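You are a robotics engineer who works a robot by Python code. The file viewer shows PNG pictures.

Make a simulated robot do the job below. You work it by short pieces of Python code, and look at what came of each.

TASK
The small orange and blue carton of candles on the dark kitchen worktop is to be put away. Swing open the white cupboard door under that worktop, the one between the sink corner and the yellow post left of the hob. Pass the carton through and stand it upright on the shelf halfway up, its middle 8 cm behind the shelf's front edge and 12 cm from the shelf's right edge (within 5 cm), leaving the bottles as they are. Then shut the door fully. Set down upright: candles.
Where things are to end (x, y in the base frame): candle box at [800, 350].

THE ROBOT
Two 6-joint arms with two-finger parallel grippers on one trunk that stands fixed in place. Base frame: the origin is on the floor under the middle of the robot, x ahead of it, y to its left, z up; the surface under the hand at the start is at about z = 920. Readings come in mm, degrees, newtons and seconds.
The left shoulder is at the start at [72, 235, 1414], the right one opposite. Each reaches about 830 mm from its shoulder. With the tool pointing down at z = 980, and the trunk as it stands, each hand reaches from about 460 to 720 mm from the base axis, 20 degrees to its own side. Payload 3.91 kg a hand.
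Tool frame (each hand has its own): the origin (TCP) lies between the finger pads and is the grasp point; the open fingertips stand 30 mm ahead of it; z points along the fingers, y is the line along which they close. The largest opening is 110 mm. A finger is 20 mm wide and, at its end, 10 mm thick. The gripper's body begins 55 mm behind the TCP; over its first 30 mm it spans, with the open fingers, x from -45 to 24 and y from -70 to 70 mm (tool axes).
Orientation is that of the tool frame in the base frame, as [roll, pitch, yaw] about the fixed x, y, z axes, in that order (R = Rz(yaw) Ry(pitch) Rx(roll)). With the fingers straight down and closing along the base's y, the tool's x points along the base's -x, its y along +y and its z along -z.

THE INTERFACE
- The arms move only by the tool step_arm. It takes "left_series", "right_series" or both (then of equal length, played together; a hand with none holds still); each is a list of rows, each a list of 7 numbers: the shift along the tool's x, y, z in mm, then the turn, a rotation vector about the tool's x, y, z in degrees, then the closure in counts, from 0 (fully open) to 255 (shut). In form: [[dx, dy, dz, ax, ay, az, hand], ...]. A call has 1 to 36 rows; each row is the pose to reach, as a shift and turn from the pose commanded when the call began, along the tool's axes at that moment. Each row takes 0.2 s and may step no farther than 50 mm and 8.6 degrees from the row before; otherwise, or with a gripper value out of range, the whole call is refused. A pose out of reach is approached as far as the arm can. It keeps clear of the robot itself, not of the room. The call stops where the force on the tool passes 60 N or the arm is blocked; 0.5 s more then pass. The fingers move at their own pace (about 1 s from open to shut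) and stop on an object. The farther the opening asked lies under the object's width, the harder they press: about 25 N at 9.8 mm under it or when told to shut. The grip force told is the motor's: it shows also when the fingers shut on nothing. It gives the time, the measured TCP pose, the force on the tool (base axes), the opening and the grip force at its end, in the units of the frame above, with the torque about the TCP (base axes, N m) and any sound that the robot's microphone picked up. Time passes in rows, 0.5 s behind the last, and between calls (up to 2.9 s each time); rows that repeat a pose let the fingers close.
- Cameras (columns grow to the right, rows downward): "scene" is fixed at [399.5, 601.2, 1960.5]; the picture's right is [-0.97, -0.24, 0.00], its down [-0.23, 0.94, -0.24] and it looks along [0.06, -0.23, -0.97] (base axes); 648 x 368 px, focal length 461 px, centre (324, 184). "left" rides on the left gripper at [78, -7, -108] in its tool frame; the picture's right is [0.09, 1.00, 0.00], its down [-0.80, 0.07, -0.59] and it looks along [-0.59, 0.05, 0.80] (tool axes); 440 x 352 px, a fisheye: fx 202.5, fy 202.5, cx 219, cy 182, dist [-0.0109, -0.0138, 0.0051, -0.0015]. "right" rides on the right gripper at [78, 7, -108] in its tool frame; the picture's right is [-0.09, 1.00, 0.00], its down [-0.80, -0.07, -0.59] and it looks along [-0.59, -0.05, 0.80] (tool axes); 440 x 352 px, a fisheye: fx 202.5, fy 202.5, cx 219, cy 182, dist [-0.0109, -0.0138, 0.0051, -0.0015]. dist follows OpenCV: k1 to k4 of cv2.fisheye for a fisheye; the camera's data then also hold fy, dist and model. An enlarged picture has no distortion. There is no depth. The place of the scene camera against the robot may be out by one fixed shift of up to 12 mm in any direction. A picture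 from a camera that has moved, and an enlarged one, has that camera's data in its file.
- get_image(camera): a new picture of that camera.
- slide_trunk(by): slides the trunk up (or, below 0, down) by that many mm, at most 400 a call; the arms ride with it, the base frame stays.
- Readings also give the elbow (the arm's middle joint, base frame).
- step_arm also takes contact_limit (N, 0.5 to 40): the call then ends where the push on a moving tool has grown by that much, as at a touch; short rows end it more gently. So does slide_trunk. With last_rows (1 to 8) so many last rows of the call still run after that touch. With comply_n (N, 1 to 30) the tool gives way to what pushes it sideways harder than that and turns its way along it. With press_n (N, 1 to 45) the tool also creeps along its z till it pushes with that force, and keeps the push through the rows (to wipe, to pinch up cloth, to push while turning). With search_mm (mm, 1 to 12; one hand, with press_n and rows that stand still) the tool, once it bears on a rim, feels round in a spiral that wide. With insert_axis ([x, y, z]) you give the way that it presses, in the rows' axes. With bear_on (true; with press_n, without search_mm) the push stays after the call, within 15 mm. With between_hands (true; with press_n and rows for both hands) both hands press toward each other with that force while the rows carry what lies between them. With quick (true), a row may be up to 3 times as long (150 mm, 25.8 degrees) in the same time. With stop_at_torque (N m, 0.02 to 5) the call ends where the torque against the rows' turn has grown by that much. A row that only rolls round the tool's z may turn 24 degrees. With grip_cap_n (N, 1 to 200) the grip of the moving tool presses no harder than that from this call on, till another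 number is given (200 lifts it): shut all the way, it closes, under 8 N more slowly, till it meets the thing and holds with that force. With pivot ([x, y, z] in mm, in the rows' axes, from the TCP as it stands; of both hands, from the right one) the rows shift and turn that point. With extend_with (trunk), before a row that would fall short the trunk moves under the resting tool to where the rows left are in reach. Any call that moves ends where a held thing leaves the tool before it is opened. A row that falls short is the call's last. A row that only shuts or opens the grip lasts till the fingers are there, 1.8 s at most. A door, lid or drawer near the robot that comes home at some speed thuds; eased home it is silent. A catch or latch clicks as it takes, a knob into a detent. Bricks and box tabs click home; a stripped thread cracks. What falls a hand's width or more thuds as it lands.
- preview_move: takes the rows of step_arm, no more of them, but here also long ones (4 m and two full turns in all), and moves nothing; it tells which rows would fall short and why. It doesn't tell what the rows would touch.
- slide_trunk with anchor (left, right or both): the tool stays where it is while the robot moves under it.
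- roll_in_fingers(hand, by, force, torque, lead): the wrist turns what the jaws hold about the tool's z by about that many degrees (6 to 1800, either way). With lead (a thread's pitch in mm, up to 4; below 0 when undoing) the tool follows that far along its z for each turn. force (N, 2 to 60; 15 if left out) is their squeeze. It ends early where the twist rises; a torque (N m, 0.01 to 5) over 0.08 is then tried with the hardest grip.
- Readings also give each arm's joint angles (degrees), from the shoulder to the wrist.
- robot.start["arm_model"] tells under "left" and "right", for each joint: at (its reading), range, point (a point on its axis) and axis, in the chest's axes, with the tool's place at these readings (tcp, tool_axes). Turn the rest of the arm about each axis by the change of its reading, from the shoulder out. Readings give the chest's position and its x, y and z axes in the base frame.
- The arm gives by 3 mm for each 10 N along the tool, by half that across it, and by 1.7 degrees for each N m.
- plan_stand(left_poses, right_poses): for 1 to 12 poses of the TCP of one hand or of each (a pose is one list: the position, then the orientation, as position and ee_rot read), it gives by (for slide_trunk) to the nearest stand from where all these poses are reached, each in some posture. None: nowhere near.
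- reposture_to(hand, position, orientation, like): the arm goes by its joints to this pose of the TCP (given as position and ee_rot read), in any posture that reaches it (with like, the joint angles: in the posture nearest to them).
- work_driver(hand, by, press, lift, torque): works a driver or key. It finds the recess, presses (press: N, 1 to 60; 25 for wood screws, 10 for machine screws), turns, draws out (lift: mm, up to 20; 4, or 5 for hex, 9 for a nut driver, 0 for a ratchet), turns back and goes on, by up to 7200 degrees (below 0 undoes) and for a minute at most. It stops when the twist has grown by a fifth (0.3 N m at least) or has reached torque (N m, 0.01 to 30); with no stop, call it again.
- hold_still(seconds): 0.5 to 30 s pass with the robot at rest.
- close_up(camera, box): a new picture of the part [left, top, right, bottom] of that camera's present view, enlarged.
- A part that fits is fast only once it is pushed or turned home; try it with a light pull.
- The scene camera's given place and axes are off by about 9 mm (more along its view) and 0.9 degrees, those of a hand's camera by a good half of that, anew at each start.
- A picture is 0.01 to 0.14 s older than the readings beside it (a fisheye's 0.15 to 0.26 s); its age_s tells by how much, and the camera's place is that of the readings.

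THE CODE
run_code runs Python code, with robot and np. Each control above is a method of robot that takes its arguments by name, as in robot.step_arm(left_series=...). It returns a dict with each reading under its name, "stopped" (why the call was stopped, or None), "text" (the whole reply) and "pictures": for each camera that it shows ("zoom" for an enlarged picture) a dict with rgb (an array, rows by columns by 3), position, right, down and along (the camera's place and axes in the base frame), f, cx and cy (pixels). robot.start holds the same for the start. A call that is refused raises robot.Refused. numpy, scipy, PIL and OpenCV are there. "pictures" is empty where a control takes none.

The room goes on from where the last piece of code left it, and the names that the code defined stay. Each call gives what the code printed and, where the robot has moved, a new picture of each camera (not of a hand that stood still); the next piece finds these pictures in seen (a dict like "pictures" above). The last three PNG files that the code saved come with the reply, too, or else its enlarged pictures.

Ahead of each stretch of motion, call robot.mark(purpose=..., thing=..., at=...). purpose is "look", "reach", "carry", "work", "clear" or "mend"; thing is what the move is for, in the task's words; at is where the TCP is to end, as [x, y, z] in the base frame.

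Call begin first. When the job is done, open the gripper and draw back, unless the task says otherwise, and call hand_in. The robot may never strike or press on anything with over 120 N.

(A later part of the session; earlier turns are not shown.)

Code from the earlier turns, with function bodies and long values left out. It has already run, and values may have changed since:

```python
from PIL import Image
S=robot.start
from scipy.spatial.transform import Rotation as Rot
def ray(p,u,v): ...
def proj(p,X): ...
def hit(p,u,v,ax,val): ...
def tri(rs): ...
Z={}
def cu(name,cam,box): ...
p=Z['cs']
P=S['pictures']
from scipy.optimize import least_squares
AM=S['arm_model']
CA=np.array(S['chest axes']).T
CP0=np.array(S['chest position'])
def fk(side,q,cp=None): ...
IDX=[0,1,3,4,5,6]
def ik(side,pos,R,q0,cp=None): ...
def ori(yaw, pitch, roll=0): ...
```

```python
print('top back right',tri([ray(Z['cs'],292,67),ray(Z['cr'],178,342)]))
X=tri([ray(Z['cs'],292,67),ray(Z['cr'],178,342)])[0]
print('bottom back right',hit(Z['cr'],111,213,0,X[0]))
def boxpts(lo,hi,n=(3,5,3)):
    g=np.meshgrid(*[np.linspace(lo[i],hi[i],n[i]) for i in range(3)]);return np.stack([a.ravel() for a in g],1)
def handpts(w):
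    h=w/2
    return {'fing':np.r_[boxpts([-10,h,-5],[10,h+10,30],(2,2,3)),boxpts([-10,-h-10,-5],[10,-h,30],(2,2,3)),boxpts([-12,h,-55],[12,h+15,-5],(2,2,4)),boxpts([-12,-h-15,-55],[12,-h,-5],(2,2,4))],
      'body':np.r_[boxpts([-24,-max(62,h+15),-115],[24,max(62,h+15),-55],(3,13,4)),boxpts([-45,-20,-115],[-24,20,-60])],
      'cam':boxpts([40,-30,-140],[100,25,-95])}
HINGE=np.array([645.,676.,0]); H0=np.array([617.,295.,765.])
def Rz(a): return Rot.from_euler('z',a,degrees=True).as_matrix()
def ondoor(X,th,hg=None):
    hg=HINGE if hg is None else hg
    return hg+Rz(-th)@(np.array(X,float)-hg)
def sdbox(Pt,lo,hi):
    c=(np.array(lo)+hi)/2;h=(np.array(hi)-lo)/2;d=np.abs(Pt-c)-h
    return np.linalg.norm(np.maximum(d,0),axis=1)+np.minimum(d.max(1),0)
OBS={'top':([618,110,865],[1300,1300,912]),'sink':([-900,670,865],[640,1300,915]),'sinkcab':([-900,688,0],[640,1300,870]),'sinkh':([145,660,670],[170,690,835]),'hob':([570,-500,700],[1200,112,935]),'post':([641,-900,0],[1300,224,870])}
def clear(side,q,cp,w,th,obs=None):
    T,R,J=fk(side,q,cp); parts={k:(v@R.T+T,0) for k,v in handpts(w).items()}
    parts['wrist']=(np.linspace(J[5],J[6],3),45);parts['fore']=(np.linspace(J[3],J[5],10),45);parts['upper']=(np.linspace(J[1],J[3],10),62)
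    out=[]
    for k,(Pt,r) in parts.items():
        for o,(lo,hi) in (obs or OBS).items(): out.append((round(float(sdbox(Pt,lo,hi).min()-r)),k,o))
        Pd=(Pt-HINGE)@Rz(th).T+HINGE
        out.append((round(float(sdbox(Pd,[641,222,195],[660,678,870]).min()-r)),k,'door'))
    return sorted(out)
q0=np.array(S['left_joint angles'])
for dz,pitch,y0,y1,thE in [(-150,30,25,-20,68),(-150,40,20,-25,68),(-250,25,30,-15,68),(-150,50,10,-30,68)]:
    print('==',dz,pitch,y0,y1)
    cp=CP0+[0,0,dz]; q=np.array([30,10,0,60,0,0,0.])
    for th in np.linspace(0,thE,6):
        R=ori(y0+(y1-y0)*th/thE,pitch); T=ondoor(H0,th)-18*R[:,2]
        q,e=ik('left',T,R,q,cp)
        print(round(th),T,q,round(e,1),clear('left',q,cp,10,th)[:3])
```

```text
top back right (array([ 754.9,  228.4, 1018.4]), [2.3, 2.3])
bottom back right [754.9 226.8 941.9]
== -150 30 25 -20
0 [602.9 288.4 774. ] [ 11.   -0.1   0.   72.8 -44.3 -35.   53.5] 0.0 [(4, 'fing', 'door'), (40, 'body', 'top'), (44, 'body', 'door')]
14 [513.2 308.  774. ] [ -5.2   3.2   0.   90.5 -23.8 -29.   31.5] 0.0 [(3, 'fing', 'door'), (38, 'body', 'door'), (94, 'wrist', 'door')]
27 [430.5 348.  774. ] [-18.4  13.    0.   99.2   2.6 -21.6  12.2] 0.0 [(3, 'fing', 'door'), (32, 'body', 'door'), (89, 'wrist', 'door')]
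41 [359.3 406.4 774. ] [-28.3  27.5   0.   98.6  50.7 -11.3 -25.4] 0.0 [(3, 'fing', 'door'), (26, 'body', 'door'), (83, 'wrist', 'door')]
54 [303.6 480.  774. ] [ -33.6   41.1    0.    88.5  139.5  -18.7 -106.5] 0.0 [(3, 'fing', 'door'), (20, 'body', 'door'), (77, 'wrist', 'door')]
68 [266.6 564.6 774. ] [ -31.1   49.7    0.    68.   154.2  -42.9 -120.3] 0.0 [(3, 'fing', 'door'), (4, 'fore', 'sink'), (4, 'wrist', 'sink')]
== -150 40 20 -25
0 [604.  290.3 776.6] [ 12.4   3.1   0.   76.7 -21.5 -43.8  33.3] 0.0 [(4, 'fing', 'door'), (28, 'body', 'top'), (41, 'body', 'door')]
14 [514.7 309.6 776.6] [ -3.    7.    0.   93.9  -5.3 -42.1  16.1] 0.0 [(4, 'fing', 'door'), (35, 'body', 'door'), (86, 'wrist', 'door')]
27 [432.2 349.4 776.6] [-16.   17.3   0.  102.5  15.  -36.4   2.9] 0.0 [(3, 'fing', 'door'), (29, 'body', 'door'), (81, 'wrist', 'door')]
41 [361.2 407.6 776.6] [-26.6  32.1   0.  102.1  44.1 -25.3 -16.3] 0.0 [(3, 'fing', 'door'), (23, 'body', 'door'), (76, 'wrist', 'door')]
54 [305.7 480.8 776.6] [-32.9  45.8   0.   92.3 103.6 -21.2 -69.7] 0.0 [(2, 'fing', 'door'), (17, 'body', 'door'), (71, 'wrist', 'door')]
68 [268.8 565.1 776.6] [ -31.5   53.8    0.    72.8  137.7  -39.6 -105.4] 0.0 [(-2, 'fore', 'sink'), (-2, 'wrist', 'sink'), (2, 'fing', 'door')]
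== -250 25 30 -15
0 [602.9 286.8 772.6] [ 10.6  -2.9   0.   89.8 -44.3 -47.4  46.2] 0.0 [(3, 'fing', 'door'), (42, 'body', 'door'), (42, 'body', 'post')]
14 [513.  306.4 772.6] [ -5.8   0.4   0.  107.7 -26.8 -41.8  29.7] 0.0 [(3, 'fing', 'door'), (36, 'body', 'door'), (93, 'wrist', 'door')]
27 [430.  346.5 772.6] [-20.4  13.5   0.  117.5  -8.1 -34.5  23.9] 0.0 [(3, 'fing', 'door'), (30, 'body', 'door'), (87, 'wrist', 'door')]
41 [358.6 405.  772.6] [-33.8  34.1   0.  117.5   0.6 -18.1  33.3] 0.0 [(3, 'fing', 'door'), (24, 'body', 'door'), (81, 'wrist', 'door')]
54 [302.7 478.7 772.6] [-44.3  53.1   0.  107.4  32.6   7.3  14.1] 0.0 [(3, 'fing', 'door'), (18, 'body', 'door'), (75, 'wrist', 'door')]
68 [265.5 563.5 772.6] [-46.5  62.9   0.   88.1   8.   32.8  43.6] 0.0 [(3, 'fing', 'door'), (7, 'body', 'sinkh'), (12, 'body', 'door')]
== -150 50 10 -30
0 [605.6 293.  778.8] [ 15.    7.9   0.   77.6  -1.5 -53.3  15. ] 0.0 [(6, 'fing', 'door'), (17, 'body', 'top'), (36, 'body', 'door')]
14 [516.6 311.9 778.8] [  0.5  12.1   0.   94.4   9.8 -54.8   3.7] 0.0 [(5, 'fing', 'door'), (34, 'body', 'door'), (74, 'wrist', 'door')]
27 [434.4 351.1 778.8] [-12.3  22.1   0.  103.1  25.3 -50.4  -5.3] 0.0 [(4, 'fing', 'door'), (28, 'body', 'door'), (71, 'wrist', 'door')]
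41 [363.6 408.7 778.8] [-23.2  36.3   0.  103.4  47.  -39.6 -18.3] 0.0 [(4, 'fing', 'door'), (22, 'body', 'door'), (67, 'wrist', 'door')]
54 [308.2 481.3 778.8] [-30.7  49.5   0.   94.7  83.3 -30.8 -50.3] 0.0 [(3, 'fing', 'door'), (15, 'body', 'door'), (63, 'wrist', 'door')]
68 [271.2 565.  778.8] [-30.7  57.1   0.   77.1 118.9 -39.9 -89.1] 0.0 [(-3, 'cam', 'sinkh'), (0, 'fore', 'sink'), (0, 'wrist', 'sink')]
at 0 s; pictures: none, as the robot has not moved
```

```python
OBS['top']=([618,110,885],[1300,1300,940]);OBS['sink']=([-900,668,885],[640,1300,945]);OBS['hob']=([570,-500,700],[1200,115,950])
for dz,pitch,p1,y0,y1,thE in [(-150,40,40,20,-18,65),(-100,35,35,20,-18,65),(-100,40,40,15,-18,65),(-200,40,40,20,-18,65),(-120,30,30,20,-15,65)]:
    print('==',dz,pitch,y0,y1)
    cp=CP0+[0,0,dz]; q=np.array([30,10,0,60,0,-20,0.])
    for th in np.linspace(0,thE,6):
        R=ori(y0+(y1-y0)*th/thE,pitch+(p1-pitch)*th/thE); T=ondoor(H0,th)-18*R[:,2]
        q,e=ik('left',T,R,q,cp)
        print(round(th),T,q,round(e,1),clear('left',q,cp,10,th)[:4])
for dz in (-100,-150):
  for pitch in (30,40):
    q,e=ik('left',np.array([745,255,985.]),ori(-5,pitch),[30,10,0,60,0,-20,0.],CP0+[0,0,dz]);print('pick',dz,pitch,q,round(e,1),clear('left',q,CP0+[0,0,dz],90,65)[:3])
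for dz in (-450,-500,-550,-600):
  for pitch in (30,40):
    q,e=ik('left',np.array([800,350,580.]),ori(0,pitch),[30,10,0,60,0,-20,0.],CP0+[0,0,dz]);print('place',dz,pitch,q,round(e,1),clear('left',q,CP0+[0,0,dz],90,65)[:3])
```

```text
== -150 40 20 -18
0 [604.  290.3 776.6] [ 12.4   3.1   0.   76.7 -21.5 -43.8  33.3] 0.0 [(4, 'fing', 'door'), (41, 'body', 'door'), (41, 'body', 'post'), (42, 'body', 'top')]
13 [518.5 308.1 776.6] [ -2.3   6.3   0.   93.3  -7.6 -42.5  18.2] 0.0 [(3, 'fing', 'door'), (34, 'body', 'door'), (85, 'wrist', 'door'), (113, 'cam', 'door')]
26 [439.1 344.7 776.6] [-15.   15.1   0.  102.3   9.7 -37.6   7.1] 0.0 [(3, 'fing', 'door'), (27, 'body', 'door'), (80, 'wrist', 'door'), (106, 'cam', 'door')]
39 [369.7 398.2 776.6] [-25.5  28.7   0.  103.5  32.3 -27.3  -5.5] 0.0 [(3, 'fing', 'door'), (20, 'body', 'door'), (74, 'wrist', 'door'), (98, 'cam', 'door')]
52 [314.  466.  776.6] [-32.8  42.5   0.   96.4  81.5 -17.6 -47. ] 0.0 [(2, 'fing', 'door'), (13, 'body', 'door'), (67, 'wrist', 'door'), (91, 'cam', 'door')]
65 [274.7 544.6 776.6] [-34.3  51.9   0.   81.  134.4 -28.6 -97.9] 0.0 [(2, 'fing', 'door'), (6, 'body', 'door'), (33, 'fore', 'sink'), (33, 'wrist', 'sink')]
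== -100 35 20 -18
0 [603.1 290.  775.3] [ 13.    2.2   0.   63.1 -37.3 -28.7  49.3] 0.0 [(4, 'fing', 'door'), (46, 'body', 'door'), (46, 'body', 'post'), (49, 'body', 'top')]
13 [517.6 307.9 775.3] [ -2.4   5.    0.   80.5 -16.3 -25.3  25.8] 0.0 [(4, 'fing', 'door'), (39, 'body', 'door'), (92, 'wrist', 'door'), (116, 'cam', 'door')]
26 [438.1 344.6 775.3] [-14.5  12.4   0.   89.4  10.5 -20.4   2.8] 0.0 [(3, 'fing', 'door'), (32, 'body', 'door'), (87, 'wrist', 'door'), (109, 'cam', 'door')]
39 [368.7 398.2 775.3] [-23.4  23.6   0.   90.1  54.8 -14.6 -34.3] 0.0 [(3, 'fing', 'door'), (25, 'body', 'door'), (80, 'wrist', 'door'), (101, 'cam', 'door')]
52 [313.  466.2 775.3] [-28.3  35.1   0.   82.4 118.2 -19.4 -91.8] 0.0 [(2, 'fing', 'door'), (18, 'body', 'door'), (73, 'wrist', 'door'), (94, 'cam', 'door')]
65 [273.8 544.9 775.3] [ -26.8   43.8    0.    65.2  142.   -38.2 -114.6] 0.0 [(2, 'fing', 'door'), (10, 'body', 'door'), (30, 'fore', 'sink'), (30, 'wrist', 'sink')]
== -100 40 15 -18
0 [603.7 291.4 776.6] [ 13.2   4.4   0.   65.5 -19.4 -31.8  31.5] 0.0 [(5, 'fing', 'door'), (44, 'body', 'top'), (47, 'body', 'door'), (47, 'body', 'post')]
13 [518.4 309.  776.6] [ -1.5   7.1   0.   82.3  -3.2 -31.5  13.4] 0.0 [(4, 'fing', 'door'), (39, 'body', 'door'), (88, 'wrist', 'door'), (118, 'cam', 'door')]
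26 [439.  345.4 776.6] [-13.5  14.3   0.   91.1  16.8 -28.   -2.7] 0.0 [(3, 'fing', 'door'), (31, 'body', 'door'), (83, 'wrist', 'door'), (109, 'cam', 'door')]
39 [369.7 398.7 776.6] [-22.7  25.2   0.   92.1  46.4 -21.7 -25.4] 0.0 [(3, 'fing', 'door'), (23, 'body', 'door'), (76, 'wrist', 'door'), (101, 'cam', 'door')]
52 [314.  466.2 776.6] [-28.2  36.6   0.   85.2  97.4 -20.3 -70.5] 0.0 [(2, 'fing', 'door'), (14, 'body', 'door'), (68, 'wrist', 'door'), (93, 'cam', 'door')]
65 [274.7 544.6 776.6] [ -27.8   45.1    0.    69.5  132.1  -34.1 -104. ] 0.0 [(2, 'fing', 'door'), (6, 'body', 'door'), (33, 'fore', 'sink'), (33, 'wrist', 'sink')]
== -200 40 20 -18
0 [604.  290.3 776.6] [ 12.4   3.5   0.   86.6 -18.1 -53.   28.8] 0.0 [(4, 'fing', 'door'), (41, 'body', 'door'), (41, 'body', 'post'), (42, 'body', 'top')]
13 [518.5 308.1 776.6] [ -2.    7.3   0.  102.8  -5.7 -52.3  16.9] 0.0 [(3, 'fing', 'door'), (34, 'body', 'door'), (85, 'wrist', 'door'), (113, 'cam', 'door')]
26 [439.1 344.7 776.6] [-15.2  18.    0.  112.    9.8 -46.7  10.7] 0.0 [(3, 'fing', 'door'), (27, 'body', 'door'), (80, 'wrist', 'door'), (106, 'cam', 'door')]
39 [369.7 398.2 776.6] [-27.4  34.4   0.  113.2  27.3 -33.    6.2] 0.0 [(3, 'fing', 'door'), (20, 'body', 'door'), (74, 'wrist', 'door'), (98, 'cam', 'door')]
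52 [314.  466.  776.6] [-37.3  50.6   0.  105.8  66.9 -15.4 -24. ] 0.0 [(2, 'fing', 'door'), (13, 'body', 'door'), (67, 'wrist', 'door'), (91, 'cam', 'door')]
65 [274.7 544.6 776.6] [-41.   60.6   0.   90.4 143.4 -22.7 -97.9] 0.0 [(2, 'fing', 'door'), (6, 'body', 'door'), (33, 'fore', 'sink'), (33, 'wrist', 'sink')]
== -120 30 20 -15
0 [602.4 289.7 774. ] [ 11.1   1.6   0.   66.6 -44.3 -26.7  54.4] 0.0 [(4, 'fing', 'door'), (51, 'body', 'door'), (51, 'body', 'post'), (56, 'body', 'top')]
13 [516.8 307.6 774. ] [ -4.    4.3   0.   83.2 -22.9 -22.1  31.4] 0.0 [(4, 'fing', 'door'), (43, 'body', 'door'), (98, 'wrist', 'door'), (117, 'cam', 'door')]
26 [437.3 344.2 774. ] [-16.2  11.8   0.   91.7   5.2 -16.2   8. ] 0.0 [(3, 'fing', 'door'), (35, 'body', 'door'), (91, 'wrist', 'door'), (109, 'cam', 'door')]
39 [367.9 397.8 774. ] [-25.3  23.3   0.   92.4  60.2  -9.7 -38.9] 0.0 [(3, 'fing', 'door'), (27, 'body', 'door'), (84, 'wrist', 'door'), (101, 'cam', 'door')]
52 [312.1 465.7 774. ] [ -30.4   35.1    0.    84.8  135.3  -17.4 -106.7] 0.0 [(3, 'fing', 'door'), (19, 'body', 'door'), (76, 'wrist', 'door'), (93, 'cam', 'door')]
65 [272.8 544.4 774. ] [ -29.5   44.     0.    68.1  152.7  -37.2 -121.2] 0.0 [(3, 'fing', 'door'), (11, 'body', 'door'), (29, 'body', 'sinkh'), (37, 'wrist', 'sinkh')]
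pick -100 30 [ 32.5  11.3   0.   71.   12.9 -42.8  -0.9] 0.0 [(6, 'cam', 'top'), (21, 'fing', 'top'), (52, 'body', 'top')]
pick -100 40 [ 36.6  12.    0.   69.1  13.1 -55.   -0.2] 0.0 [(18, 'fing', 'top'), (30, 'cam', 'top'), (62, 'body', 'top')]
pick -150 30 [ 34.4  12.7   0.   77.5  12.8 -51.1   1.3] 0.0 [(6, 'cam', 'top'), (21, 'fing', 'top'), (52, 'body', 'top')]
pick -150 40 [ 38.8  13.4   0.   74.9  13.6 -62.9   1.5] 0.0 [(18, 'fing', 'top'), (30, 'cam', 'top'), (62, 'body', 'top')]
place -450 30 [ 45.7  18.1   0.   31.8  33.7 -19.7 -18.7] 0.0 [(64, 'body', 'post'), (66, 'fing', 'post'), (81, 'fore', 'post')]
place -450 40 [ 50.3  18.7   0.   27.8  27.7 -30.2 -13.3] 0.0 [(64, 'body', 'post'), (66, 'fing', 'post'), (78, 'fore', 'post')]
place -500 30 [ 43.3  19.6   0.   46.   24.5 -30.6  -7.3] 0.0 [(64, 'body', 'post'), (66, 'fing', 'post'), (81, 'fore', 'post')]
place -500 40 [ 47.9  20.2   0.   42.2  23.  -41.5  -6.3] 0.0 [(64, 'body', 'post'), (66, 'fing', 'post'), (79, 'fore', 'post')]
place -550 30 [ 43.6  21.3   0.   54.9  22.  -39.4  -2.8] 0.0 [(64, 'body', 'post'), (66, 'fing', 'post'), (81, 'fore', 'post')]
place -550 40 [ 48.3  21.8   0.   50.7  21.9 -50.2  -3. ] 0.0 [(64, 'body', 'post'), (66, 'fing', 'post'), (80, 'fore', 'post')]
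place -600 30 [ 45.2  23.1   0.   61.   21.4 -47.1  -0.1] 0.0 [(64, 'body', 'post'), (66, 'fing', 'post'), (81, 'fore', 'post')]
place -600 40 [ 50.2  23.5   0.   56.3  21.8 -57.6  -1. ] 0.0 [(64, 'body', 'post'), (66, 'fing', 'post'), (81, 'fore', 'post')]
at 0 s; pictures: none, as the robot has not moved
```

```python
def pose_of(r,side): return np.array(r[side+'_position'],float),Rot.from_euler('xyz',r[side+'_ee_rot'],degrees=True).as_matrix()
CMD={s:pose_of(S,s) for s in ('left','right')}
LAST={'r':S}
def cnt(w): return float(np.clip(255*(1-w/110.),0,255))
def rows_of(side,poses):
    T0,R0=CMD[side]
    return [[*map(float,R0.T@(T-T0)),*map(float,Rot.from_matrix(R0.T@R).as_rotvec(degrees=True)),round(g)] for T,R,g in poses]
def ease(n):
    t=np.arange(1,n+1)/n; return t*t*(3-2*t)
def slerp(R0,R1,s): return R0@Rot.from_rotvec(s*Rot.from_matrix(R0.T@R1).as_rotvec()).as_matrix()
def bez(Ps,s):
    Ps=[np.array(p,float) for p in Ps]
    while len(Ps)>1: Ps=[a+(b-a)*s for a,b in zip(Ps[:-1],Ps[1:])]
    return Ps[0]
def line(side,T1,R1,g0,g1,n,via=()):
    T0,R0=CMD[side]
    return [(bez([T0,*via,T1],s),slerp(R0,R1,s),g0+(g1-g0)*s) for s in ease(n)]
def steps(side,poses):
    a=[CMD[side]]+[(T,R) for T,R,g in poses]
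    return max(np.linalg.norm(x[0]-y[0]) for x,y in zip(a,a[1:])),max(np.degrees(Rot.from_matrix(x[1].T@y[1]).magnitude()) for x,y in zip(a,a[1:]))
STATE={k:v for k,v in S.items() if k not in('pictures','arm_model')}
def check(side,poses,th,every=2,cp=None,obs=None):
    q=np.array(STATE[side+'_joint angles']);cp=np.array(STATE['chest position']) if cp is None else cp
    print(side,'max steps',steps(side,poses))
    for i,(T,R,g) in enumerate(poses):
        q,e=ik(side,T,R,q,cp)
        t=th[i] if hasattr(th,'__len__') else th
        if i%every==every-1 or e>1 or i==len(poses)-1: print(i,T,q,round(e,1),clear(side,q,cp,max(10,110*(1-g/255)),t,obs)[:3])
def upd(r):
    STATE.update({k:v for k,v in r.items() if k!='pictures'});LAST['r']=r;print(r['text'])
def go(left=None,right=None,**kw):
    a={}
    if left: a['left_series']=rows_of('left',left)
    if right: a['right_series']=rows_of('right',right)
    r=robot.step_arm(**a,**kw);upd(r)
    for s,ps in (('left',left),('right',right)):
        if ps: CMD[s]=pose_of(r,s) if r['stopped'] else (np.array(ps[-1][0],float),ps[-1][1])
    return r
def slide(by,**kw):
    r=robot.slide_trunk(by=by,**kw);upd(r)
    for s in ('left','right'): CMD[s]=pose_of(STATE,s)
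    return r
PITCH=37
RG=ori(20,PITCH)
Tpre=H0-(18+80)*RG[:,2]
L=line('left',Tpre+[0,0,150],RG,0,cnt(40),16)
Rr=line('right',np.array([390,-240,1020.]),CMD['right'][1],0,0,16)
check('left',L,0);check('right',Rr,0)
print(robot.preview_move(left_series=rows_of('left',L),right_series=rows_of('right',Rr))['text'])
```

```text
left max steps (np.float64(33.61322530445137), np.float64(5.267847335835488))
1 [ 346.6  487.6 1153.3] [-14.1  89.1   0.  117.4  81.9 -76.3  25.6] 0.0 [(213, 'fing', 'sink'), (286, 'body', 'sink'), (288, 'fing', 'sinkcab')]
3 [ 369.9  461.6 1132. ] [ -7.   74.4   0.  120.4  68.  -85.4  30.4] 0.0 [(215, 'fing', 'sink'), (280, 'body', 'sink'), (282, 'fing', 'top')]
5 [ 402.9  424.9 1102. ] [ -2.1  55.9   0.  122.5  48.6 -92.7  31.2] 0.0 [(228, 'fing', 'sink'), (234, 'fing', 'top'), (243, 'upper', 'sink')]
7 [ 440.6  382.8 1067.6] [  0.1  35.8   0.  121.6  25.6 -92.7  25.6] 0.0 [(180, 'fing', 'top'), (230, 'upper', 'sink'), (243, 'fing', 'door')]
9 [ 478.4  340.7 1033.2] [  0.3  18.    0.  116.5   5.1 -82.1  19.6] 0.0 [(128, 'fing', 'top'), (192, 'fing', 'door'), (203, 'body', 'top')]
11 [ 511.3  304.  1003.2] [  0.4   5.7   0.  108.4  -9.4 -66.6  19.2] 0.0 [(85, 'fing', 'top'), (149, 'fing', 'door'), (157, 'fing', 'post')]
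13 [534.6 278.1 982. ] [  1.2  -0.9   0.  100.7 -19.6 -54.3  23.4] 0.0 [(55, 'fing', 'top'), (117, 'fing', 'door'), (120, 'body', 'hob')]
15 [543.5 268.2 974. ] [  1.7  -2.9   0.   97.3 -24.  -49.6  26.4] 0.0 [(43, 'fing', 'top'), (103, 'body', 'hob'), (105, 'fing', 'door')]
right max steps (np.float64(38.86703248404257), np.float64(0.0))
1 [ 584.5   76.8 1164.6] [  60.5  -22.7    0.    56.8   -5.7 -114.8   29.4] 0.0 [(185, 'fing', 'hob'), (196, 'fing', 'top'), (269, 'fing', 'post')]
2 [ 574.4   60.5 1157.2] [  56.9  -22.7    0.    60.7   -7.9 -115.    27.2] 9.3 [(172, 'fing', 'hob'), (184, 'fing', 'top'), (257, 'body', 'hob')]
3 [ 561.5   39.3 1147.5] [  51.7  -23.     0.    66.3  -11.2 -115.    23.9] 20.7 [(155, 'fing', 'hob'), (169, 'fing', 'top'), (240, 'body', 'hob')]
4 [ 546.1   14.2 1136.1] [  45.5  -23.     0.    73.2  -14.5 -115.    19.5] 30.9 [(136, 'fing', 'hob'), (155, 'fing', 'top'), (221, 'body', 'hob')]
5 [ 528.9  -13.7 1123.3] [  38.6  -23.     0.    81.1  -18.  -115.    14.2] 38.2 [(118, 'fing', 'hob'), (151, 'fing', 'top'), (204, 'body', 'hob')]
6 [ 510.6  -43.6 1109.6] [  31.6  -23.     0.    89.1  -21.3 -115.     8.6] 42.0 [(107, 'fing', 'hob'), (160, 'fing', 'top'), (189, 'body', 'hob')]
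7 [ 491.6  -74.5 1095.5] [  25.   -23.     0.    96.6  -24.1 -115.     3.2] 42.9 [(104, 'fing', 'hob'), (180, 'body', 'hob'), (181, 'fing', 'top')]
8 [ 472.6 -105.4 1081.5] [  19.1  -23.     0.   103.3  -26.5 -115.    -1.8] 42.5 [(112, 'fing', 'hob'), (178, 'body', 'hob'), (210, 'fing', 'top')]
9 [ 454.3 -135.3 1067.8] [  14.4  -20.8    0.   108.   -25.2 -115.    -4.5] 42.9 [(121, 'fing', 'hob'), (174, 'body', 'hob'), (216, 'wrist', 'hob')]
10 [ 437.1 -163.2 1055. ] [  10.8  -16.6    0.   111.1  -20.7 -115.    -5. ] 42.9 [(129, 'fing', 'hob'), (170, 'body', 'hob'), (213, 'wrist', 'hob')]
11 [ 421.8 -188.3 1043.6] [   7.8  -11.4    0.   113.3  -14.5 -115.    -3.9] 41.8 [(138, 'fing', 'hob'), (167, 'body', 'hob'), (210, 'wrist', 'hob')]
12 [ 408.8 -209.5 1033.9] [   5.6   -6.     0.   114.7   -7.7 -115.    -1.9] 39.4 [(148, 'fing', 'hob'), (168, 'body', 'hob'), (210, 'wrist', 'hob')]
13 [ 398.7 -225.8 1026.5] [   3.9   -1.4    0.   115.7   -1.8 -115.     0.2] 35.9 [(157, 'fing', 'hob'), (171, 'body', 'hob'), (212, 'wrist', 'hob')]
14 [ 392.3 -236.3 1021.7] [   2.9    1.6    0.   116.3    2.  -115.     1.6] 32.9 [(164, 'fing', 'hob'), (174, 'body', 'hob'), (214, 'wrist', 'hob')]
15 [ 390. -240. 1020.] [   2.5    2.7    0.   116.5    3.2 -115.     2.1] 31.6 [(166, 'fing', 'hob'), (175, 'body', 'hob'), (215, 'wrist', 'hob')]
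right hand would fall short: row 1, 2, 3, 4, 5, 6, 7, 8, 9, 10, 11, 12, 13, 14, 15, 16 (row 1: the arm would meet the robot's body; short by 5.0 mm and 0.0 degrees; no clear posture reaches the last pose from here; it does with the tool turned by [11.0, -11.0, 0.0] degrees about the base axes; with extend_with the robot looks for a place from which the rows are in reach)
at 0 s; pictures: scene
```

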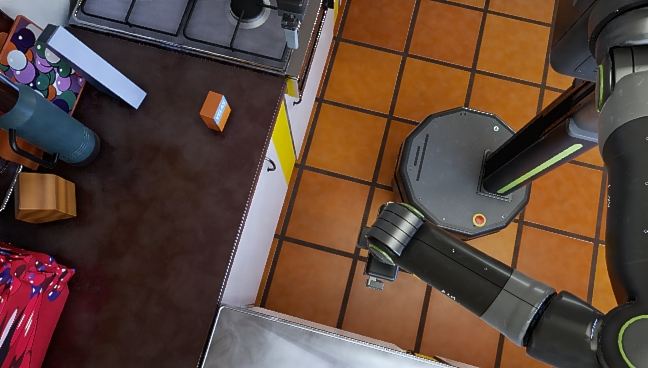

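```python
Rr=line('right',np.array([410,-270,1000.]),ori(0,70),0,0,18,via=[[640,-170,1130]])
L=line('left',Tpre+[0,0,150],RG,0,cnt(40),18)
check('right',Rr,0)
print(robot.preview_move(left_series=rows_of('left',L),right_series=rows_of('right',Rr))['text'])
cu('rf','right',[0,20,130,160]);cu('lf','left',[0,40,110,180]);
```

```text
right max steps (np.float64(36.66764169779495), np.float64(1.6681274279789615))
1 [ 596.1   73.3 1168.2] [  62.4  -21.4    0.    54.5   -4.3 -113.3   29.5] 0.0 [(188, 'fing', 'hob'), (199, 'fing', 'top'), (270, 'fing', 'post')]
3 [ 600.6   27.7 1159.3] [  56.8  -18.5    0.    63.    -6.4 -115.    24.2] 2.2 [(178, 'fing', 'hob'), (189, 'fing', 'top'), (260, 'fing', 'post')]
4 [ 601.    -1.7 1152.4] [  53.3  -16.6    0.    67.7   -7.2 -115.    21. ] 6.3 [(168, 'fing', 'hob'), (185, 'fing', 'top'), (251, 'fing', 'post')]
5 [ 598.9  -33.5 1143.8] [  49.3  -14.5    0.    73.2   -7.8 -115.    17.6] 9.1 [(157, 'fing', 'hob'), (185, 'fing', 'top'), (241, 'body', 'hob')]
6 [ 593.4  -66.2 1133.4] [  44.9  -12.2    0.    79.2   -7.9 -115.    14.3] 10.4 [(146, 'fing', 'hob'), (192, 'fing', 'top'), (228, 'body', 'hob')]
7 [ 584.1  -98.7 1121.4] [  40.2   -9.8    0.    85.4   -7.4 -115.    11.3] 9.8 [(134, 'fing', 'hob'), (205, 'fing', 'top'), (216, 'body', 'hob')]
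8 [ 570.8 -129.8 1107.8] [  35.3   -7.2    0.    91.6   -6.3 -115.     8.8] 7.3 [(122, 'fing', 'hob'), (205, 'body', 'hob'), (212, 'fing', 'post')]
9 [ 553.7 -158.6 1093. ] [  30.3   -4.6    0.    97.6   -4.5 -115.     6.9] 2.9 [(111, 'fing', 'hob'), (196, 'body', 'hob'), (206, 'fing', 'post')]
11 [ 510.7 -207.3 1061.4] [  19.5    0.3    0.   107.8   -0.2 -111.9    4.7] 0.0 [(95, 'fing', 'hob'), (178, 'body', 'hob'), (200, 'fing', 'post')]
13 [ 463.6 -242.2 1031.4] [   8.5    4.4    0.   115.2    4.  -106.     3.9] 0.0 [(104, 'fing', 'hob'), (173, 'body', 'hob'), (209, 'fing', 'post')]
15 [ 425.4 -263.  1008.8] [ -0.1   7.2   0.  119.4   6.9 -99.8   3.5] 0.0 [(130, 'fing', 'hob'), (178, 'body', 'hob'), (220, 'wrist', 'hob')]
17 [ 410. -270. 1000.] [ -3.6   8.2   0.  120.7   7.9 -97.    3.4] 0.0 [(143, 'fing', 'hob'), (184, 'body', 'hob'), (227, 'wrist', 'hob')]
right hand would fall short: row 4, 5, 6, 7, 8, 9, 10, 11, 12 (row 4: joint 5 at its end (1 is at the shoulder); short by 9.0 mm and 0.0 degrees; another posture of the arm reaches the last pose; with extend_with the robot looks for a place from which the rows are in reach)
rf {'position': array([ 517.2,   98.4, 1280. ]), 'right': array([ 0.1,  1. , -0. ]), 'down': array([ 0.8, -0.1,  0.6]), 'along': array([ 0.6, -0.1, -0.8]), 'f': 217.0, 'cx': 465.2, 'cy': 465.2, 'age_s': 0.152, 'rgb': (440, 440, 3)}
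lf {'position': array([ 259.6,  490. , 1269.1]), 'right': array([-0.1,  1. , -0. ]), 'down': array([0.8, 0.1, 0.6]), 'along': array([ 0.6,  0.1, -0.8]), 'f': 206.3, 'cx': 442.1, 'cy': 442.1, 'age_s': 0.194, 'rgb': (440, 440, 3)}
at 0 s; pictures: scene, rf.png, lf.png
```

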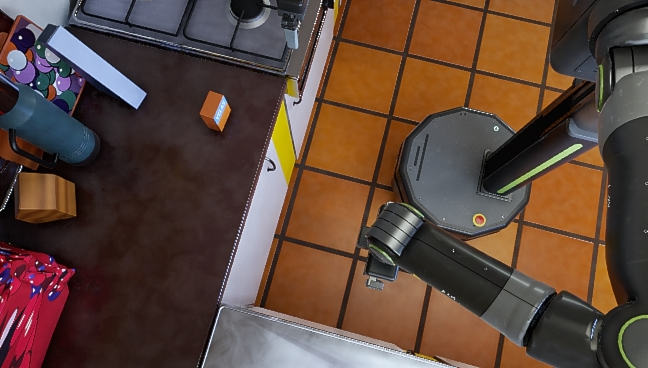

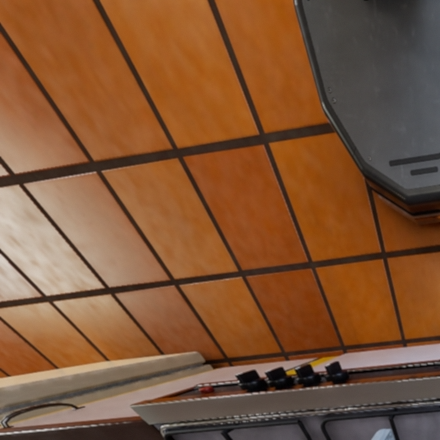

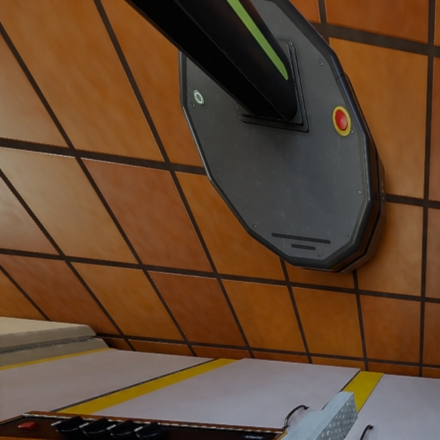

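```python
Rr=line('right',np.array([420,-270,1000.]),ori(0,58),0,0,18,via=[[640,-170,1125]])
check('right',Rr,0,every=3)
t=robot.preview_move(left_series=rows_of('left',L),right_series=rows_of('right',Rr))['text'];print(t)
if 'short' not in t:
    robot.mark(purpose='reach',thing='white cupboard door handle',at=[float(v) for v in H0-18*RG[:,2]])
    go(left=L,right=Rr)
    A1=robot.get_image(camera='left')['pictures']['left']
    uv=proj(A1,H0);print(uv)
    cu('h1','left',[int(uv[0]-45),max(0,int(uv[1]-45)),int(uv[0]+45),max(0,int(uv[1]-45))+90])
    slide(-150)
```

```text
right max steps (np.float64(36.22887655833938), np.float64(2.664004356464353))
2 [ 598.7   53.2 1163.8] [  59.1  -20.5    0.    59.6   -6.4 -114.    26.7] 0.0 [(183, 'fing', 'hob'), (194, 'fing', 'top'), (266, 'fing', 'post')]
5 [ 599.5  -33.5 1141.9] [  47.4  -15.5    0.    77.2  -10.4 -115.    16.1] 0.0 [(161, 'fing', 'hob'), (189, 'fing', 'top'), (243, 'body', 'hob')]
8 [ 573.3 -129.8 1105.3] [  32.7   -8.5    0.    95.7   -8.9 -111.4    7. ] 0.0 [(124, 'fing', 'hob'), (205, 'body', 'hob'), (215, 'fing', 'post')]
11 [ 516.1 -207.3 1059.5] [  15.4   -1.2    0.   111.1   -2.3 -102.3    3. ] 0.0 [(92, 'fing', 'hob'), (177, 'body', 'hob'), (196, 'fing', 'post')]
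14 [ 451.1 -254.3 1018.1] [ -1.2   4.7   0.  119.7   4.1 -88.8   2. ] 0.0 [(106, 'fing', 'hob'), (179, 'body', 'hob'), (209, 'fing', 'post')]
17 [ 420. -270. 1000.] [ -8.8   6.9   0.  121.8   6.6 -81.1   1.7] 0.0 [(129, 'fing', 'hob'), (190, 'body', 'hob'), (225, 'fing', 'post')]
every row is in reach
clock: 4.6
left_position: [540.0, 267.3, 978.7]
left_ee_rot: [180.0, 53.2, -159.8]
left_contact_force: [-0.4, -0.6, 0.6]
left_torque: [0.0, -0.04, -0.01]
left_width: 41.9
left_gripper_force: 0.1
left_joint angles: [0.8, -3.3, 0.0, 98.9, -24.1, -50.0, 25.9]
left_elbow: [102.7, 215.9, 1061.9]
right_position: [418.9, -270.3, 1000.8]
right_ee_rot: [179.8, 31.9, -180.0]
right_contact_force: [-0.8, 0.1, 0.0]
right_torque: [-0.01, -0.02, 0.02]
right_width: 109.9
right_gripper_force: 0.0
right_joint angles: [-9.2, 6.9, 0.0, 122.5, 6.8, -81.2, 1.7]
right_elbow: [41.1, -277.4, 1067.6]
left joints allow a turn about the tool's z of: [190.0, -140.0]
right joints allow a turn about the tool's z of: [170.0, -170.0]
trunk travel left (down, up): [-907.0, 33.0]
chest position: [2.7, 0.2, 1412.2]
chest axes: [[1.0, 0.0, -0.0023], [0.0, 1.0, 0.0003], [0.0023, -0.0003, 1.0]]
[226.1  27.1]
h1 {'position': array([416.9, 214.7, 979.4]), 'right': array([-0.4,  0.9, -0.1]), 'down': array([-0. ,  0.1,  1. ]), 'along': array([ 0.9,  0.4, -0. ]), 'f': 511.0, 'cx': 191.9, 'cy': 690.5, 'age_s': 0.216, 'rgb': (440, 440, 3)}
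clock: 7.0
left_position: [539.0, 268.4, 828.4]
left_ee_rot: [180.0, 53.2, -159.8]
left_contact_force: [0.0, 0.1, -0.4]
left_torque: [0.03, -0.01, 0.0]
left_width: 41.9
left_gripper_force: 0.1
left_joint angles: [0.9, -3.3, 0.0, 99.1, -24.0, -50.3, 25.8]
left_elbow: [106.6, 213.6, 915.4]
right_position: [417.7, -270.4, 850.8]
right_ee_rot: [179.9, 32.0, 180.0]
right_contact_force: [-0.5, -0.4, -0.4]
right_torque: [0.02, 0.02, -0.02]
right_width: 109.9
right_gripper_force: 0.2
right_joint angles: [-9.2, 7.0, 0.0, 122.7, 6.8, -81.4, 1.8]
right_elbow: [40.5, -277.9, 915.8]
trunk travel left (down, up): [-757.0, 183.0]
chest position: [2.6, -1.2, 1261.1]
chest axes: [[1.0, 0.0, -0.0021], [0.0, 1.0, 0.0003], [0.0021, -0.0003, 1.0]]
at 7 s; pictures: scene, right, left, h1.png
```

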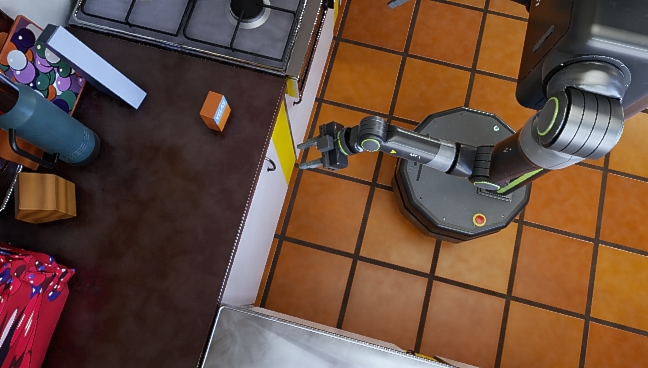

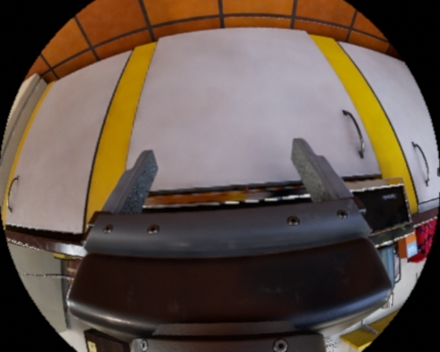

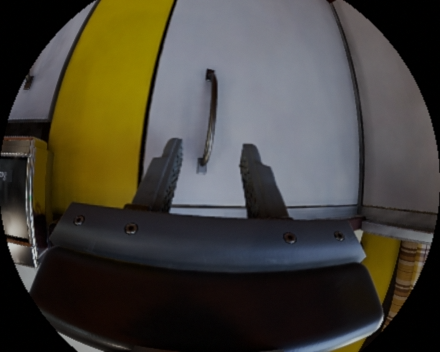

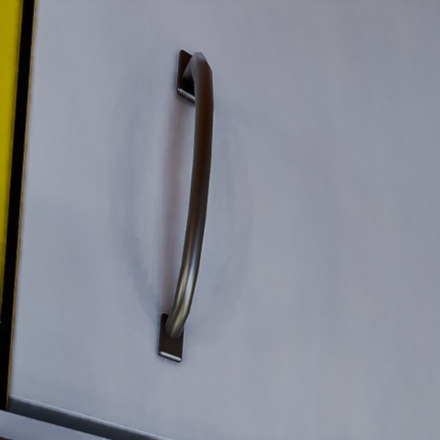

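```python
A2=seen['left'];B2=seen['right']
Image.fromarray(A1['rgb']).resize((1320,1056),Image.LANCZOS).save('A1.png')
cu('h2','left',[150,60,270,180]);cu('s2','scene',[255,120,365,185]);
```

```text
h2 {'position': array([414.9, 214.5, 830.2]), 'right': array([-0.4,  0.9, -0.1]), 'down': array([-0. ,  0.1,  1. ]), 'along': array([ 0.9,  0.4, -0. ]), 'f': 611.0, 'cx': 255.0, 'cy': 445.9, 'age_s': 0.221, 'rgb': (440, 440, 3)}
s2 {'position': array([ 399.5,  601.2, 1960.5]), 'right': array([-1. , -0.2,  0. ]), 'down': array([-0.2,  0.9, -0.2]), 'along': array([ 0.1, -0.2, -1. ]), 'f': 2610.3, 'cx': 403.3, 'cy': 362.3, 'age_s': 0.082, 'rgb': (368, 648, 3)}
at 7 s; pictures: A1.png, h2.png, s2.png
```

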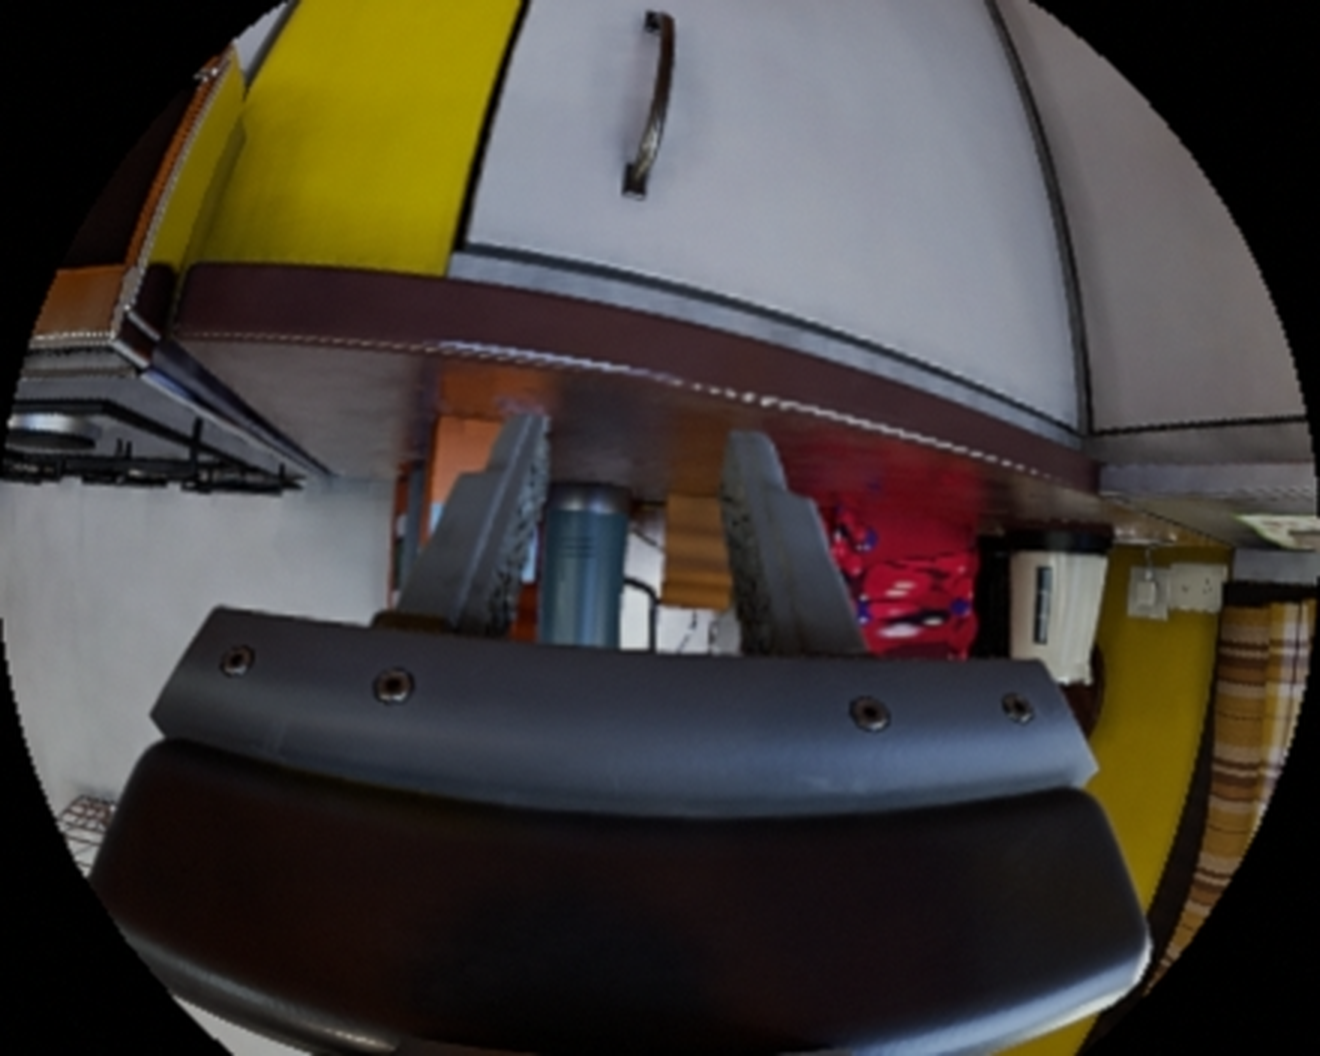

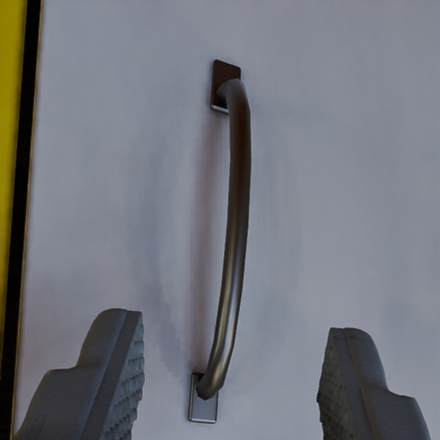

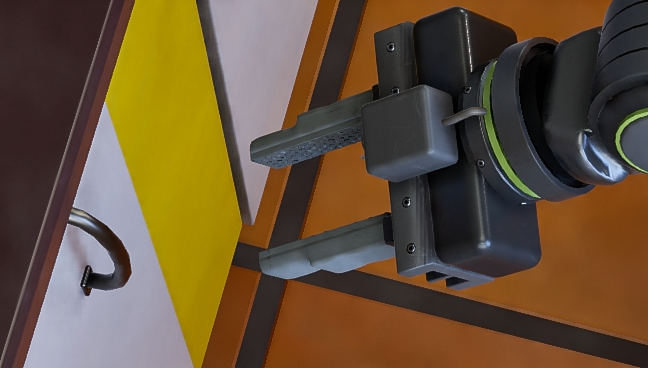

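```python
T,R=pose_of(STATE,'left');w=STATE['left_width']/2
for nm,pt in [('-y +x',(10,-w,30)),('+y +x',(10,w,30)),('-y -x',(-10,-w,30)),('+y -x',(-10,w,30))]:
    print(nm,proj(Z['h2'],T+R@pt),proj(Z['s2'],T+R@pt))
print('upper plate top edge',tri([ray(Z['h1'],170,356),ray(Z['h2'],203,421)]),tri([ray(Z['h1'],170,356),ray(Z['h2'],203,421),ray(Z['hl'],206,301)]))
print('lower plate top edge',tri([ray(Z['h1'],179,90),ray(Z['h2'],212,105)]),tri([ray(Z['h1'],179,90),ray(Z['h2'],212,105),ray(Z['hl'],271,151)]))
print('lower plate bottom corner',tri([ray(Z['h1'],181,50),ray(Z['h2'],214,60)]))
for y in (290,293,296):
    print(y,[hit(Z['h2'],u,v,1,y) for u,v in [(226,89),(238,105),(241,150),(238,220),(231,290),(222,350),(206,390)]])
print('door top free corner',hit(A1,468/3,241/3,0,642),'hinge top',hit(A1,1078/3,430/3,0,642),hit(A2,358,204,0,642))
print('worktop edge',hit(A1,560/3,361/3,0,622),hit(A1,560/3,296/3,0,620))
print('carton bottom',hit(A1,440/3,417/3,0,724))
```

```text
-y +x [177.4 332.9] [241.9 176.9]
+y +x [343.4 346.2] [250.3 263. ]
-y -x [176.4 400.6] [213.8 168.8]
+y -x [330.6 412.1] [222.1 256. ]
upper plate top edge (array([646.1, 290.1, 820.2]), [0.4, 0.4]) (array([645.8, 289.1, 821.2]), [0.8, 1.7, 2.4])
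lower plate top edge (array([645.9, 284.9, 695.7]), [0.0, 0.0]) (array([643.4, 283.5, 698.6]), [0.6, 1.4, 1.6])
lower plate bottom corner (array([644.2, 283.9, 679.1]), [0.0, 0.0])
290 [array([645.1, 290. , 688.2]), array([629.5, 290. , 702.3]), array([622.8, 290. , 722. ]), array([620.7, 290. , 748.2]), array([622.9, 290. , 773. ]), array([628. , 290. , 794.2]), array([643.4, 290. , 808. ])]
293 [array([654.3, 293. , 682.6]), array([638. , 293. , 697.2]), array([631. , 293. , 717.8]), array([628.9, 293. , 745. ]), array([631.1, 293. , 770.7]), array([636.4, 293. , 792.7]), array([652.5, 293. , 807.2])]
296 [array([663.4, 296. , 676.9]), array([646.5, 296. , 692.1]), array([639.3, 296. , 713.5]), array([637.1, 296. , 741.7]), array([639.4, 296. , 768.5]), array([644.9, 296. , 791.3]), array([661.5, 296. , 806.3])]
door top free corner [642.  220.9 862.3] hinge top [642.  659.8 863.3] [642.  665.1 855.8]
worktop edge [622.  260.2 914.4] [620.  257.  890.1]
carton bottom [724.  223.3 919.9]
at 7 s; pictures: none, as the robot has not moved
```

```python
from scipy.ndimage import gaussian_filter,map_coordinates
tiles={'scene':[(1015,120),(1213,163),(1419,212),(1630,262),(957,303),(1168,351),(897,502),(1121,555),(838,714),(1459,28)],
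'right':[(484,97),(645,68),(810,70),(955,84),(345,137),(234,183),(152,228),(503,235),(660,216),(817,212),(330,12)],
'left':[(317,195),(451,181),(609,180),(622,35),(210,213),(324,328),(450,323),(598,326),(130,236)]}
TL={}
for c,ps in tiles.items():
    g=gaussian_filter(P[c]['rgb'][:,:,0].astype(float),2.2 if c=='scene' else 1.8);TL[c]=[]
    for u,v in ps:
        u=(u+.5)/3-.5;v=(v+.5)/3-.5
        uu,vv=np.meshgrid(u+np.arange(-2,2.01,.1),v+np.arange(-2,2.01,.1));m=map_coordinates(g,[vv,uu],order=3);i=np.argmin(m)
        uv=(uu.ravel()[i],vv.ravel()[i]);TL[c].append(uv);print(c,np.array(uv)-[u,v],hit(P[c],*uv,2,0))
cu('g1','left',[60,195,160,255]);cu('g2','left',[270,205,370,265]);cu('hr2','right',[385,125,440,200]);
```

```text
scene [-0.1 -1.3] [ 625.1 -577.5    0. ]
scene [ 0.9 -0.2] [ 299.9 -574.8    0. ]
scene [ 0.2 -0.3] [ -24.6 -569.2    0. ]
scene [-0.5 -0.8] [-350.6 -565.9    0. ]
scene [ 1.4 -0.8] [ 630.5 -251.2    0. ]
scene [0.8 0.1] [ 302.8 -247.5    0. ]
scene [ 2.  -0.7] [636.5  76.9  -0. ]
scene [ 0.2 -0.8] [306.5  77.2   0. ]
scene [ 2.  -0.6] [638.2 400.4   0. ]
scene [-1.   1.3] [ -28.8 -896.5    0. ]
right [-0.4 -0.3] [ 314.  -237.7    0. ]
right [-0.6  0.5] [310.3  85.    0. ]
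right [-0.5 -1. ] [312.2 411.6   0. ]
right [0.8 0. ] [312.5 743.   -0. ]
right [-0.7  0.1] [ 315.7 -563.3    0. ]
right [ 0.7 -0.5] [ 315.4 -877.1    0. ]
right [-0.4 -0.1] [  317.4 -1210.3     0. ]
right [0.4 1.2] [ 637.  -236.3    0. ]
right [-0.2  0.7] [635.8  87.8   0. ]
right [-0.7  0.1] [635.1 408.7   0. ]
right [-0.5  1.1] [  -6.1 -563.8    0. ]
left [-0.8 -0.7] [ 297.9 -263.9    0. ]
left [-0.6 -0.9] [297.1  63.6   0. ]
left [-0.8  0. ] [302.  390.4   0. ]
left [-0.2 -0.7] [-21.9 393.3  -0. ]
left [-0.9  0.5] [ 297.9 -597.3    0. ]
left [-0.2  0.3] [ 629.2 -265.6    0. ]
left [0.3 0.5] [627.2  64.5   0. ]
left [-0.7  0.8] [626.2 388.3   0. ]
left [-0.1  0.2] [ 297.5 -915.4    0. ]
g1 {'position': array([414.9, 214.5, 830.2]), 'right': array([-0.4,  0.9, -0.1]), 'down': array([-0. ,  0.1,  1. ]), 'along': array([ 0.9,  0.4, -0. ]), 'f': 555.4, 'cx': 606.7, 'cy': 62.2, 'age_s': 0.221, 'rgb': (440, 440, 3)}
g2 {'position': array([414.9, 214.5, 830.2]), 'right': array([-0.4,  0.9, -0.1]), 'down': array([-0. ,  0.1,  1. ]), 'along': array([ 0.9,  0.4, -0. ]), 'f': 574.6, 'cx': -148.9, 'cy': 24.6, 'age_s': 0.221, 'rgb': (440, 440, 3)}
hr2 {'position': array([ 296.4, -264.4,  901.4]), 'right': array([0.1, 1. , 0. ]), 'down': array([ 0.4, -0.1,  0.9]), 'along': array([ 0.9, -0.1, -0.4]), 'f': 102.6, 'cx': 219.8, 'cy': 219.8, 'age_s': 0.179, 'rgb': (440, 440, 3)}
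at 7 s; pictures: g1.png, g2.png, hr2.png
```

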